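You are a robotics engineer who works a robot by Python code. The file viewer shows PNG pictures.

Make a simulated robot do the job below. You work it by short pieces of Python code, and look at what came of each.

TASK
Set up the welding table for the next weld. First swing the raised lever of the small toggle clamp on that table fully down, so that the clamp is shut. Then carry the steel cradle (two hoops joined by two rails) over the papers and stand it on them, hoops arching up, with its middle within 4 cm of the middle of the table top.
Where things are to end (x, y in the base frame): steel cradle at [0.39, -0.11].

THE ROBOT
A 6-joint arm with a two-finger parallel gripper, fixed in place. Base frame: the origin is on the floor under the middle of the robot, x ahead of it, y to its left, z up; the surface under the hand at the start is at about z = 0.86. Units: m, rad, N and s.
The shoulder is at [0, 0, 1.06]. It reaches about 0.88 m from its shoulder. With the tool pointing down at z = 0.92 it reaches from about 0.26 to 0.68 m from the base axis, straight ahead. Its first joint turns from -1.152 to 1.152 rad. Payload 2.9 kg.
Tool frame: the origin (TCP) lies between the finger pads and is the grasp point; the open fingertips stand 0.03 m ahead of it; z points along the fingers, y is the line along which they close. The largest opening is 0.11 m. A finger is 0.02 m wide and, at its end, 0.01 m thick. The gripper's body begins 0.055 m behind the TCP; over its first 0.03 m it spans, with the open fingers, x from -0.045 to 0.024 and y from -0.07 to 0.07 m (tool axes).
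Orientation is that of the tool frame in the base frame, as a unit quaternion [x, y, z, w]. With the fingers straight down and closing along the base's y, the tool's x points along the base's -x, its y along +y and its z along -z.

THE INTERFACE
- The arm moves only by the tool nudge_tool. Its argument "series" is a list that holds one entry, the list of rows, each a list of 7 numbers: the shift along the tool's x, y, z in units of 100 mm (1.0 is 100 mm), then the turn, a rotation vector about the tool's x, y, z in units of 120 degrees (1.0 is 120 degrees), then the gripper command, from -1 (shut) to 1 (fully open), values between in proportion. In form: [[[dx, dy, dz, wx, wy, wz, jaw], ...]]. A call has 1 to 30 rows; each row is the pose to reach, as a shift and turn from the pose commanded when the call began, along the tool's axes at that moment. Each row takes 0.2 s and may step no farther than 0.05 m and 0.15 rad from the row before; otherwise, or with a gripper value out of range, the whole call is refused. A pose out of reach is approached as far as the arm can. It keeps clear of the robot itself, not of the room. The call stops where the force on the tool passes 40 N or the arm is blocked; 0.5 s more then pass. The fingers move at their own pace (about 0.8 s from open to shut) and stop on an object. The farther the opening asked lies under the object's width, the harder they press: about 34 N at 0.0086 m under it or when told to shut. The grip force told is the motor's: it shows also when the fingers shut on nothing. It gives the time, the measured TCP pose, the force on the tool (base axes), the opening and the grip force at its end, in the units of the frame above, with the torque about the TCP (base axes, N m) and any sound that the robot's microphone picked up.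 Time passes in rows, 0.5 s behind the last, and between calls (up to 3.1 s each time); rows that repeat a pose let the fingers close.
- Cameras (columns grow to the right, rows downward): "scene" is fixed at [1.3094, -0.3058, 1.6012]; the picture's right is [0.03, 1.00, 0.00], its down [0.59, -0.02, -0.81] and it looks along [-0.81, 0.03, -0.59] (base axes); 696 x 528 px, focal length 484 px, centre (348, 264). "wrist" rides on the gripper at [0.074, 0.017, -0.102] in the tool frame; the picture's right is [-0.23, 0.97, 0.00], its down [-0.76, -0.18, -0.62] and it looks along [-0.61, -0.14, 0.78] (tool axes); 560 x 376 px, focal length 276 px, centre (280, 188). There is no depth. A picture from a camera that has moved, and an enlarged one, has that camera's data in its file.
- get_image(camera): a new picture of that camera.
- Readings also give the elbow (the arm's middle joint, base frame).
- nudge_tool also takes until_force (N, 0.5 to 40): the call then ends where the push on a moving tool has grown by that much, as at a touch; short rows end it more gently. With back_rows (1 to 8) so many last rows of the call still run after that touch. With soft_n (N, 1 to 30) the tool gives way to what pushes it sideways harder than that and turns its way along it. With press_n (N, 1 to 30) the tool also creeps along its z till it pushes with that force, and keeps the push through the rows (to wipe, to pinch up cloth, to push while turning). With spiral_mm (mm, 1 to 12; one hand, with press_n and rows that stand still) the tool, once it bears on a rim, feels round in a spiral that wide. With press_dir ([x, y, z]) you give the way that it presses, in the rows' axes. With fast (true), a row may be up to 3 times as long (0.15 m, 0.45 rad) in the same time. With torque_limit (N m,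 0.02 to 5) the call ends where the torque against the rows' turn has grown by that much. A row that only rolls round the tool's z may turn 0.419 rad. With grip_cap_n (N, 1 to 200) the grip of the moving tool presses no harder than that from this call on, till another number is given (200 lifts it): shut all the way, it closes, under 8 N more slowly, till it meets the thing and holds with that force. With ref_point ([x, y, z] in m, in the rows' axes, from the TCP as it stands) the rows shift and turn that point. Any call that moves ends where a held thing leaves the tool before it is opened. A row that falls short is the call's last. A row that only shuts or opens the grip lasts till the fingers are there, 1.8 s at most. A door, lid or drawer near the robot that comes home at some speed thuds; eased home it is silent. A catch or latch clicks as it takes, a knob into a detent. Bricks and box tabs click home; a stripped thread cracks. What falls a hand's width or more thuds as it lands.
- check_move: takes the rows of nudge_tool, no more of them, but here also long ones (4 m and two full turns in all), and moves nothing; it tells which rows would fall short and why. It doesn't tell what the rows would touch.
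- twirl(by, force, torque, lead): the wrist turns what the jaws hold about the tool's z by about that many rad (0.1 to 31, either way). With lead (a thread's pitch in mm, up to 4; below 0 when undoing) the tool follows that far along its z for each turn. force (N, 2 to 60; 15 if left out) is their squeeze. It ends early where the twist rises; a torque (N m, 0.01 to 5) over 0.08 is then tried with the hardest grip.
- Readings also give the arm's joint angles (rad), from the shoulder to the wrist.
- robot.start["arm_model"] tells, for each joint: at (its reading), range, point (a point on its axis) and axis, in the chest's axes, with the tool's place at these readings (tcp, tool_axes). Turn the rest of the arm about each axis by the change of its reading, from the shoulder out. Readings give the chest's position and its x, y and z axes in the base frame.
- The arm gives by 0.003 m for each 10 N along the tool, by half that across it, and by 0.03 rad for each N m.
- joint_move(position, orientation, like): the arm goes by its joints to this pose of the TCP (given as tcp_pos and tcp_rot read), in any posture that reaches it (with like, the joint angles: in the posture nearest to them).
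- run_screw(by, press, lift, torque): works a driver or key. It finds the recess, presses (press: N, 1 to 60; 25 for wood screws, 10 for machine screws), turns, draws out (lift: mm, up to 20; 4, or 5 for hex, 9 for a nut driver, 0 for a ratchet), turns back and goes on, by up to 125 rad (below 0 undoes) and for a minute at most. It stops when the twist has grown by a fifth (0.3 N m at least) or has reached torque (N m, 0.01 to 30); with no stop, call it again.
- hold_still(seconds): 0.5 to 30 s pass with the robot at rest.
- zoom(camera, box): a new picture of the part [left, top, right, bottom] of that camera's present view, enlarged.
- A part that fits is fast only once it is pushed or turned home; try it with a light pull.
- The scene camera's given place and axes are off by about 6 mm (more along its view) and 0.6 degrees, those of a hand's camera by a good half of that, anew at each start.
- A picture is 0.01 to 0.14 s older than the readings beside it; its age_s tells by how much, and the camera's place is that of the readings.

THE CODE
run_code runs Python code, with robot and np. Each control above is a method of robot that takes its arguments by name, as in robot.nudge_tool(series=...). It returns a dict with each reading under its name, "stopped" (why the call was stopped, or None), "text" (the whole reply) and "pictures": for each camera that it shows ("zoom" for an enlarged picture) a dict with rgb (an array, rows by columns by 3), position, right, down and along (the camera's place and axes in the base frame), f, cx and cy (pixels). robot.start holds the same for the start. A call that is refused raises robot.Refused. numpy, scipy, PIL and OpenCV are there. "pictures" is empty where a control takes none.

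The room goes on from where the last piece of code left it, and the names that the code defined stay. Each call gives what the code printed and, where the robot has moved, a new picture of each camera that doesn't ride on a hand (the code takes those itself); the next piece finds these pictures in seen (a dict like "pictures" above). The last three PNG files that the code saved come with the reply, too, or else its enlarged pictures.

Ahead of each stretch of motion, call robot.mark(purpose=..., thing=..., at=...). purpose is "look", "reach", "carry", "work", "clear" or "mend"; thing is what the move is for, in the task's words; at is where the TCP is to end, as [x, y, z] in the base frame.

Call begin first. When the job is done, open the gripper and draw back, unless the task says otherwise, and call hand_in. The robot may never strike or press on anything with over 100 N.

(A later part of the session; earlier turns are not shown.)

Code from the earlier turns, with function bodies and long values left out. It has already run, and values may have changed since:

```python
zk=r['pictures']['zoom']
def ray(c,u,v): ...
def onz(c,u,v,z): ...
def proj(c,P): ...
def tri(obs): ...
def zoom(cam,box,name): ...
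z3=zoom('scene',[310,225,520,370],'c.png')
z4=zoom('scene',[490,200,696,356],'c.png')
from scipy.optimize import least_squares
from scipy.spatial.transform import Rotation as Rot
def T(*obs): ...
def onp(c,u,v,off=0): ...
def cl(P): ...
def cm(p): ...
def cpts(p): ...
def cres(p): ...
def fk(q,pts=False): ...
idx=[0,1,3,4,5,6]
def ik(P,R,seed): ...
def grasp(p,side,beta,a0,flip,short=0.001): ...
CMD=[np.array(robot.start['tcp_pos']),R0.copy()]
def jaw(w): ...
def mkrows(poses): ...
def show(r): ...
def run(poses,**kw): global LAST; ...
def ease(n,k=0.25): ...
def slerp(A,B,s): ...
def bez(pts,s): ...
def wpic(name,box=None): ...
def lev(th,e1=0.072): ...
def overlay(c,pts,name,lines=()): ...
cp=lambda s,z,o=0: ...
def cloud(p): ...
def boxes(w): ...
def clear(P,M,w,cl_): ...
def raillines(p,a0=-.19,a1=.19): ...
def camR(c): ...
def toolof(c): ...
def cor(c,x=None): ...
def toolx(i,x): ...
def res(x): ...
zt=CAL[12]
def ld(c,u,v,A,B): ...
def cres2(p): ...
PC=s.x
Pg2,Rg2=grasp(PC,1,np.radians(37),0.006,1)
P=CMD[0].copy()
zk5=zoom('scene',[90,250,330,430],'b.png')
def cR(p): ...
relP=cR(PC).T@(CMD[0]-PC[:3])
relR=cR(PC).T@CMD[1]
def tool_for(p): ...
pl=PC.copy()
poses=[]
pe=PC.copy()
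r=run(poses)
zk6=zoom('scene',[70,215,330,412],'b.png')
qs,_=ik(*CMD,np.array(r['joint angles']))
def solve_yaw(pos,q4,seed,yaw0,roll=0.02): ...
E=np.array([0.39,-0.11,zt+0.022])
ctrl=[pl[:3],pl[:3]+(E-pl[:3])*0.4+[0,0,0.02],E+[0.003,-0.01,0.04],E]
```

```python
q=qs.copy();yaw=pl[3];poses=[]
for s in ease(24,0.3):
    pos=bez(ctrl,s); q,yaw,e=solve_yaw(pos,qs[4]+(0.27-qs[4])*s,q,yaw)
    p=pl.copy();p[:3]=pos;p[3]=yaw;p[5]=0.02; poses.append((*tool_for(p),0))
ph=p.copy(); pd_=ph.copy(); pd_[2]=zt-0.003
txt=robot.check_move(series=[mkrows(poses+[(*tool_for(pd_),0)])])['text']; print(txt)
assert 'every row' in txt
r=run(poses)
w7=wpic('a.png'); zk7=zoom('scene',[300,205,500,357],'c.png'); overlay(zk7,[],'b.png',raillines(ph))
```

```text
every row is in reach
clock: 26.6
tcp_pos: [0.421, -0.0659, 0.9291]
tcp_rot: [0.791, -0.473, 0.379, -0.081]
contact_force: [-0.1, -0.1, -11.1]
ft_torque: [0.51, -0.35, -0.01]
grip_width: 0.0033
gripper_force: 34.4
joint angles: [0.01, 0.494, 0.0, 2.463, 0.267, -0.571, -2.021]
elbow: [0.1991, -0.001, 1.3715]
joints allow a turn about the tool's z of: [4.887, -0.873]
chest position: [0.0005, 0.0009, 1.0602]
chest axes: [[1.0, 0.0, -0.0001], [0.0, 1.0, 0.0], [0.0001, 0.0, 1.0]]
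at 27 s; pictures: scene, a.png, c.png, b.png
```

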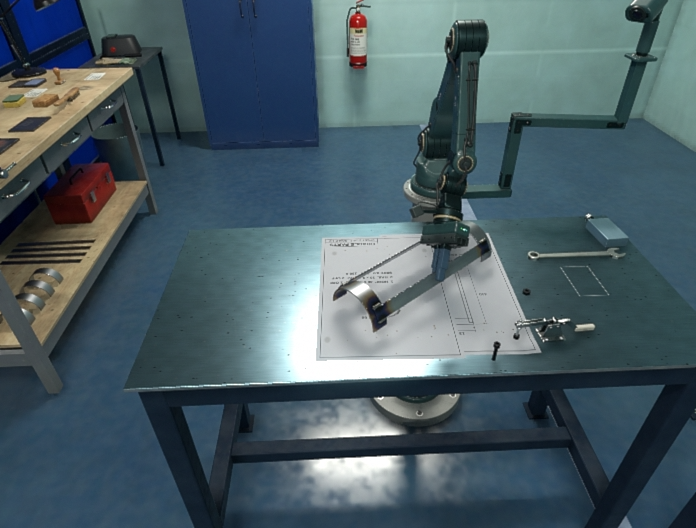

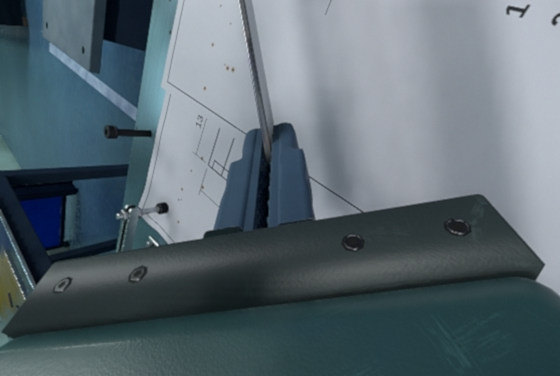

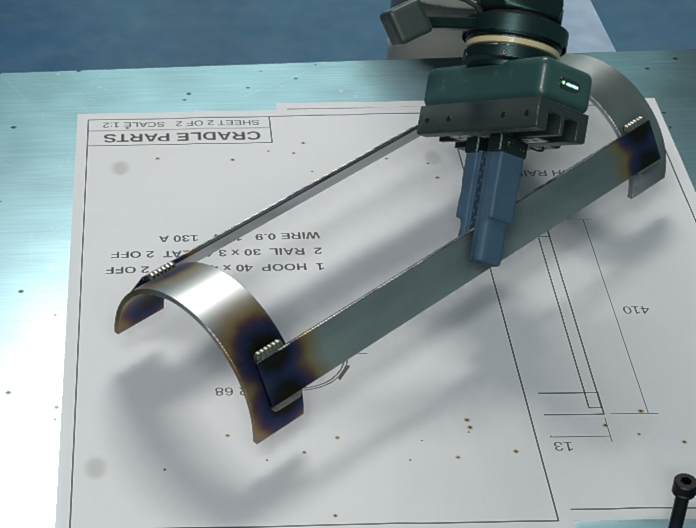

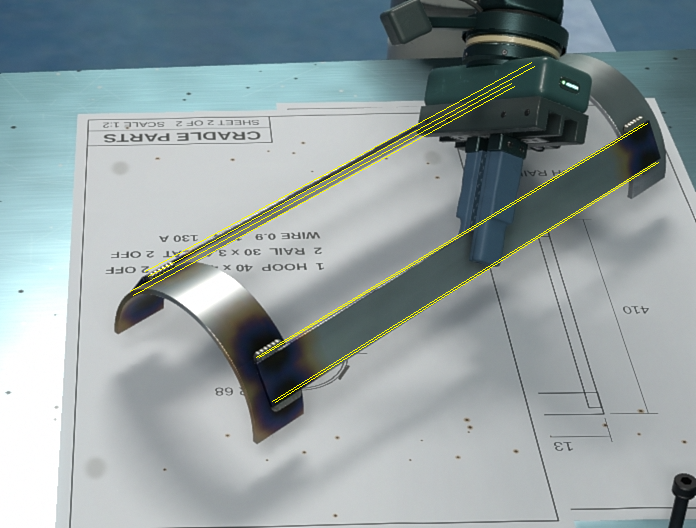

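```python
poses=[]
for h,ro in zip([0.018,0.013,0.009,0.006,0.004,0.0025,0.001,0,-0.001],[.02,.02,.018,.015,.012,.009,.006,.004,.003]):
    p=ph.copy();p[2]=zt+h;p[5]=ro;p[4]=0.003; poses.append((*tool_for(p),0))
r=run(poses,until_force=11)
print(r['stopped'],np.array(r['tcp_pos'])-poses[-1][0])
zk8=zoom('scene',[300,205,500,357],'c.png')
```

```text
clock: 28.8
tcp_pos: [0.4201, -0.0654, 0.9104]
tcp_rot: [0.788, -0.471, 0.387, -0.087]
contact_force: [-0.3, -1.0, -5.4]
ft_torque: [0.45, -0.52, 0.05]
grip_width: 0.0033
gripper_force: 34.2
joint angles: [0.009, 0.569, 0.0, 2.475, 0.286, -0.672, -1.984]
elbow: [0.2219, -0.0037, 1.3535]
joints allow a turn about the tool's z of: [4.887, -1.047]
chest position: [0.0004, 0.0009, 1.0602]
chest axes: [[1.0, 0.0, 0.0], [0.0, 1.0, 0.0], [0.0, 0.0, 1.0]]
None [0.0009 0.0011 0.0026]
at 29 s; pictures: scene, c.png
```

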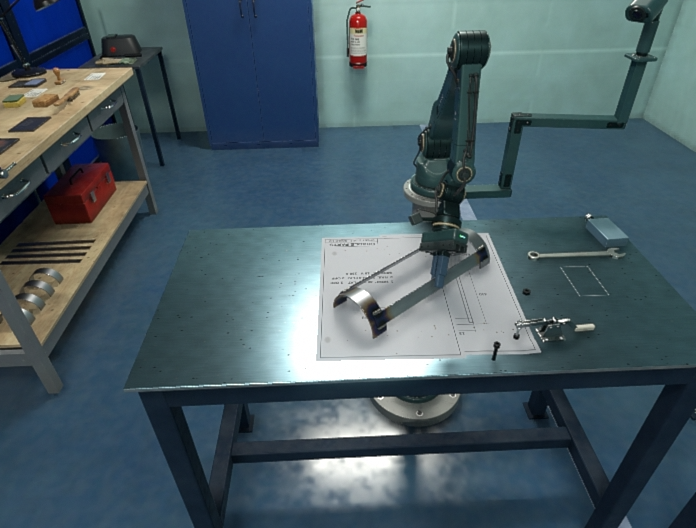

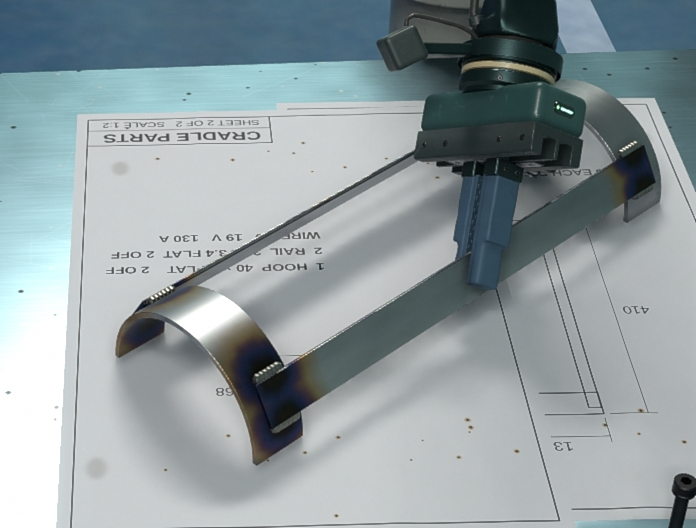

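```python
poses=[]
for h,ro in [(-0.002,-0.004),(-0.003,-0.010)]:
    p=ph.copy();p[2]=zt+h;p[5]=ro;p[4]=0.0; poses.append((*tool_for(p),0))
r=run(poses,until_force=9)
```

```text
clock: 29.8
tcp_pos: [0.4199, -0.0666, 0.9099]
tcp_rot: [0.785, -0.475, 0.387, -0.092]
contact_force: [2.4, 1.2, 1.5]
ft_torque: [0.09, -0.59, -0.02]
grip_width: 0.0033
gripper_force: 33.8
joint angles: [0.019, 0.571, 0.0, 2.48, 0.274, -0.688, -1.988]
elbow: [0.2236, -0.0044, 1.3524]
joints allow a turn about the tool's z of: [4.887, -1.047]
chest position: [0.0004, 0.0009, 1.0602]
chest axes: [[1.0, 0.0, 0.0], [0.0, 1.0, 0.0], [0.0, 0.0, 1.0]]
at 30 s; pictures: scene
```

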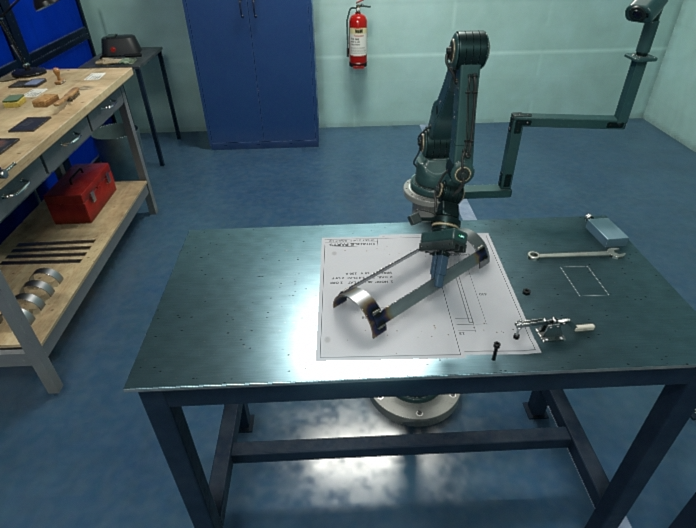

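```python
pf=ph.copy();pf[2]=zt+0.001;pf[4:6]=0
f,rail,_=cpts(pf); wv=(rail(0,1,1,.5)-rail(0,1,-1,.5))/0.03; av=rail(1,1,-1,.5)-rail(0,1,-1,.5)
CLf=cloud(pf); P0,M0=CMD[0].copy(),CMD[1].copy()
Pend=P0+0.06*wv-0.03*av+[0.01,0,0.12]
Mend=Rot.from_rotvec([0,-0.12,0]).as_matrix()@M0
poses=[(P0,M0,0.026)]*2
for s in ease(12,0.35):
    P=bez([P0,P0+0.07*wv-0.012*av,P0+0.10*wv-0.025*av+[0,0,0.02],Pend],s)
    poses.append((P,slerp(M0,Mend,s**2),0.026 if P[2]-P0[2]<0.085 else 0.11))
print(robot.check_move(series=[mkrows(poses)])['text'])
q=np.array(r['joint angles'])
for P,M,w in poses:
    q,e=ik(P,M,q); c=clear(P,M,w,CLf); print(P,np.round(q[idx],2),round(e,4),w,min(c[0].values()),c[1])
```

```text
every row is in reach
[ 0.4188 -0.067   0.9065] [ 0.03  0.58  2.48  0.27 -0.7  -1.99] 0.0 0.026 0.0082 0.0097
[ 0.4188 -0.067   0.9065] [ 0.03  0.58  2.48  0.27 -0.7  -1.99] 0.0 0.026 0.0082 0.0097
[ 0.4185 -0.0676  0.9076] [ 0.03  0.58  2.48  0.26 -0.7  -1.99] 0.0 0.026 0.0082 0.0108
[ 0.4163 -0.071   0.9142] [ 0.04  0.55  2.49  0.24 -0.68 -2.02] 0.0 0.026 0.0084 0.0174
[ 0.4119 -0.0782  0.9286] [ 0.08  0.49  2.5   0.21 -0.65 -2.08] 0.0 0.026 0.0091 0.0319
[ 0.407  -0.0876  0.9486] [ 0.13  0.42  2.51  0.16 -0.6  -2.15] 0.0 0.026 0.0204 0.0518
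[ 0.4036 -0.0963  0.9696] [ 0.17  0.34  2.51  0.11 -0.54 -2.21] 0.0 0.026 0.0371 0.0729
[ 0.4025 -0.1032  0.9905] [ 0.21  0.27  2.51  0.08 -0.48 -2.25] 0.0 0.026 0.0565 0.0938
[ 0.4039 -0.1082  1.0116] [ 0.23  0.21  2.49  0.05 -0.42 -2.28] 0.0 0.11 0.0498 0.092
[ 0.4078 -0.1109  1.0334] [ 0.24  0.16  2.46  0.04 -0.36 -2.29] 0.0 0.11 0.0697 0.1134
[ 0.414  -0.1113  1.0545] [ 0.24  0.12  2.43  0.03 -0.31 -2.29] 0.0 0.11 0.0909 0.134
[ 0.4199 -0.1104  1.0699] [ 0.24  0.09  2.4   0.03 -0.27 -2.28] 0.0 0.11 0.1072 0.1491
[ 0.4229 -0.1096  1.0771] [ 0.23  0.08  2.39  0.04 -0.26 -2.28] 0.0 0.11 0.1149 0.1561
[ 0.4234 -0.1094  1.0782] [ 0.23  0.08  2.39  0.04 -0.26 -2.27] 0.0 0.11 0.1161 0.1572
at 30 s; pictures: scene
```

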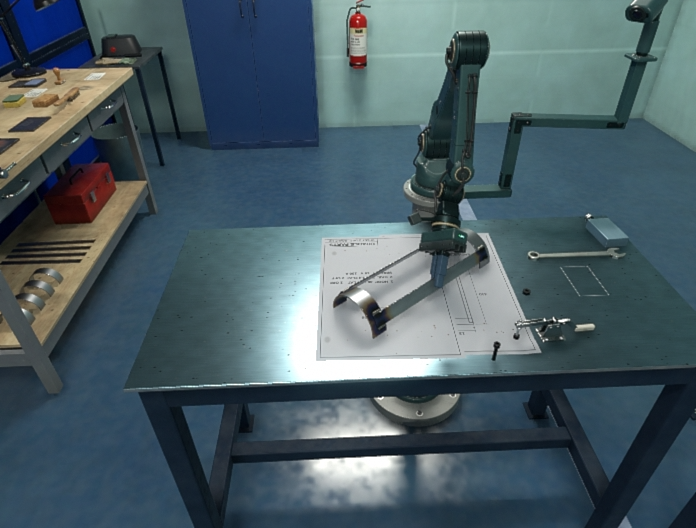

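```python
robot.mark(purpose='clear',thing='steel cradle',at=[float(x) for x in Pend])
r=run(poses)
zk9=zoom('scene',[300,210,510,369],'a.png'); overlay(zk9,[],'b.png',raillines(pf))
zc9=zoom('scene',[500,275,616,363],'c.png')
```

```text
clock: 35.0
tcp_pos: [0.4234, -0.1102, 1.0798]
tcp_rot: [0.762, -0.469, 0.431, -0.12]
contact_force: [-0.2, 0.3, 0.3]
ft_torque: [-0.04, 0.02, -0.04]
grip_width: 0.1101
gripper_force: 0.0
joint angles: [0.23, 0.077, 0.0, 2.382, 0.038, -0.246, -2.279]
elbow: [0.057, -0.0133, 1.4246]
joints allow a turn about the tool's z of: [5.236, -0.698]
chest position: [0.0004, 0.0009, 1.0602]
chest axes: [[1.0, 0.0, 0.0], [0.0, 1.0, 0.0], [0.0, 0.0, 1.0]]
at 35 s; pictures: scene, a.png, b.png, c.png
```

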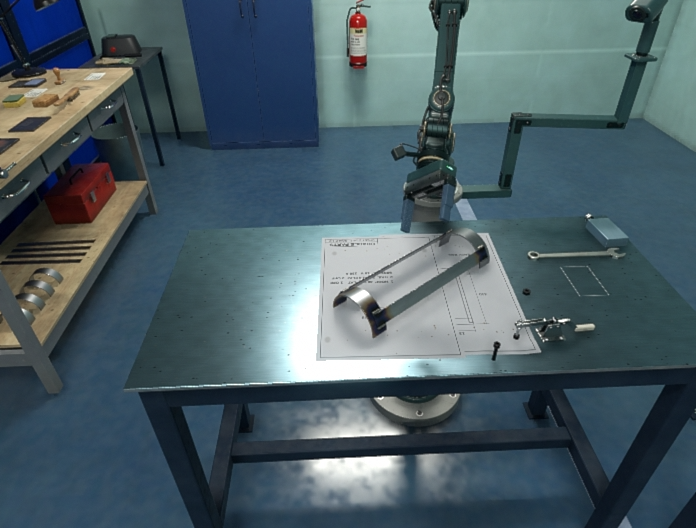

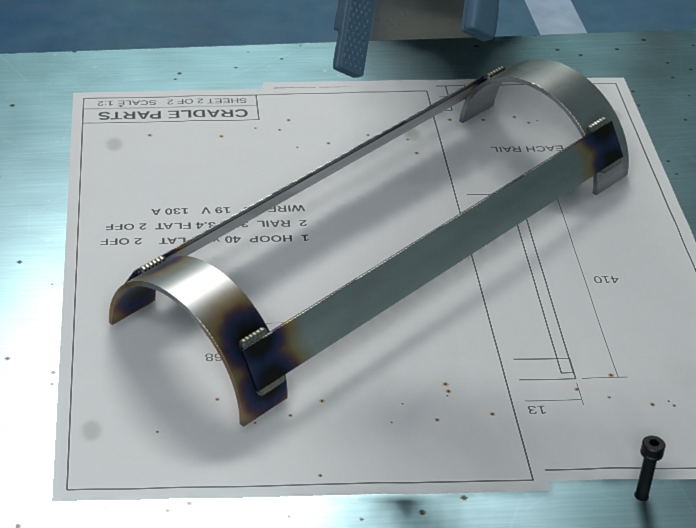

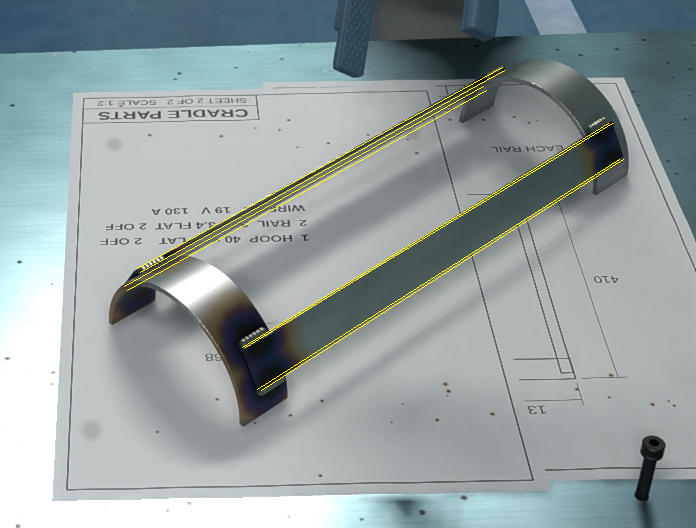

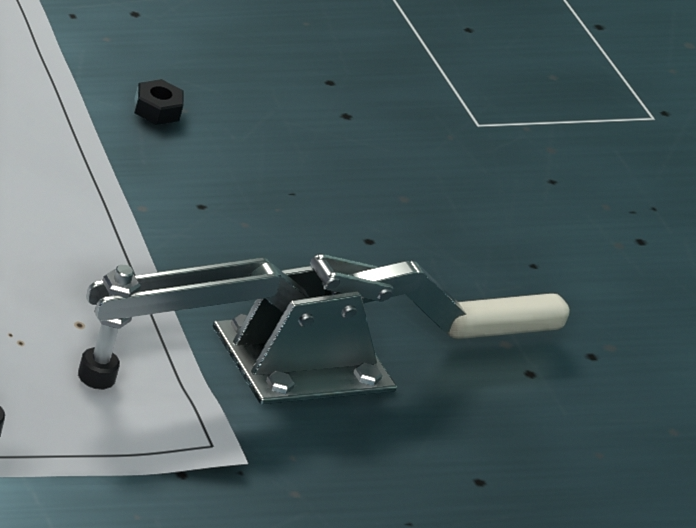

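```python
F=lambda u,v: onz(cor(zk9),u,v,zt+0.001)
for m in ((F(110,324)+F(627,175))/2,(F(287,398)+F(461,122))/2): print(m,np.linalg.norm(m[:2]-[0.39,-0.11]))
print('paper corners',F(74,93),F(53,500),F(624,78))
```

```text
[ 0.3901 -0.1104  0.8602] 0.00044681188405026775
[ 0.3898 -0.1102  0.8602] 0.00024667710375577865
paper corners [ 0.1716 -0.3367  0.8602] [ 0.6254 -0.3504  0.8602] [0.1777 0.1277 0.8602]
at 35 s; pictures: none, as the robot has not moved
```

Request:
hand_in()

```text
Handed in.
```

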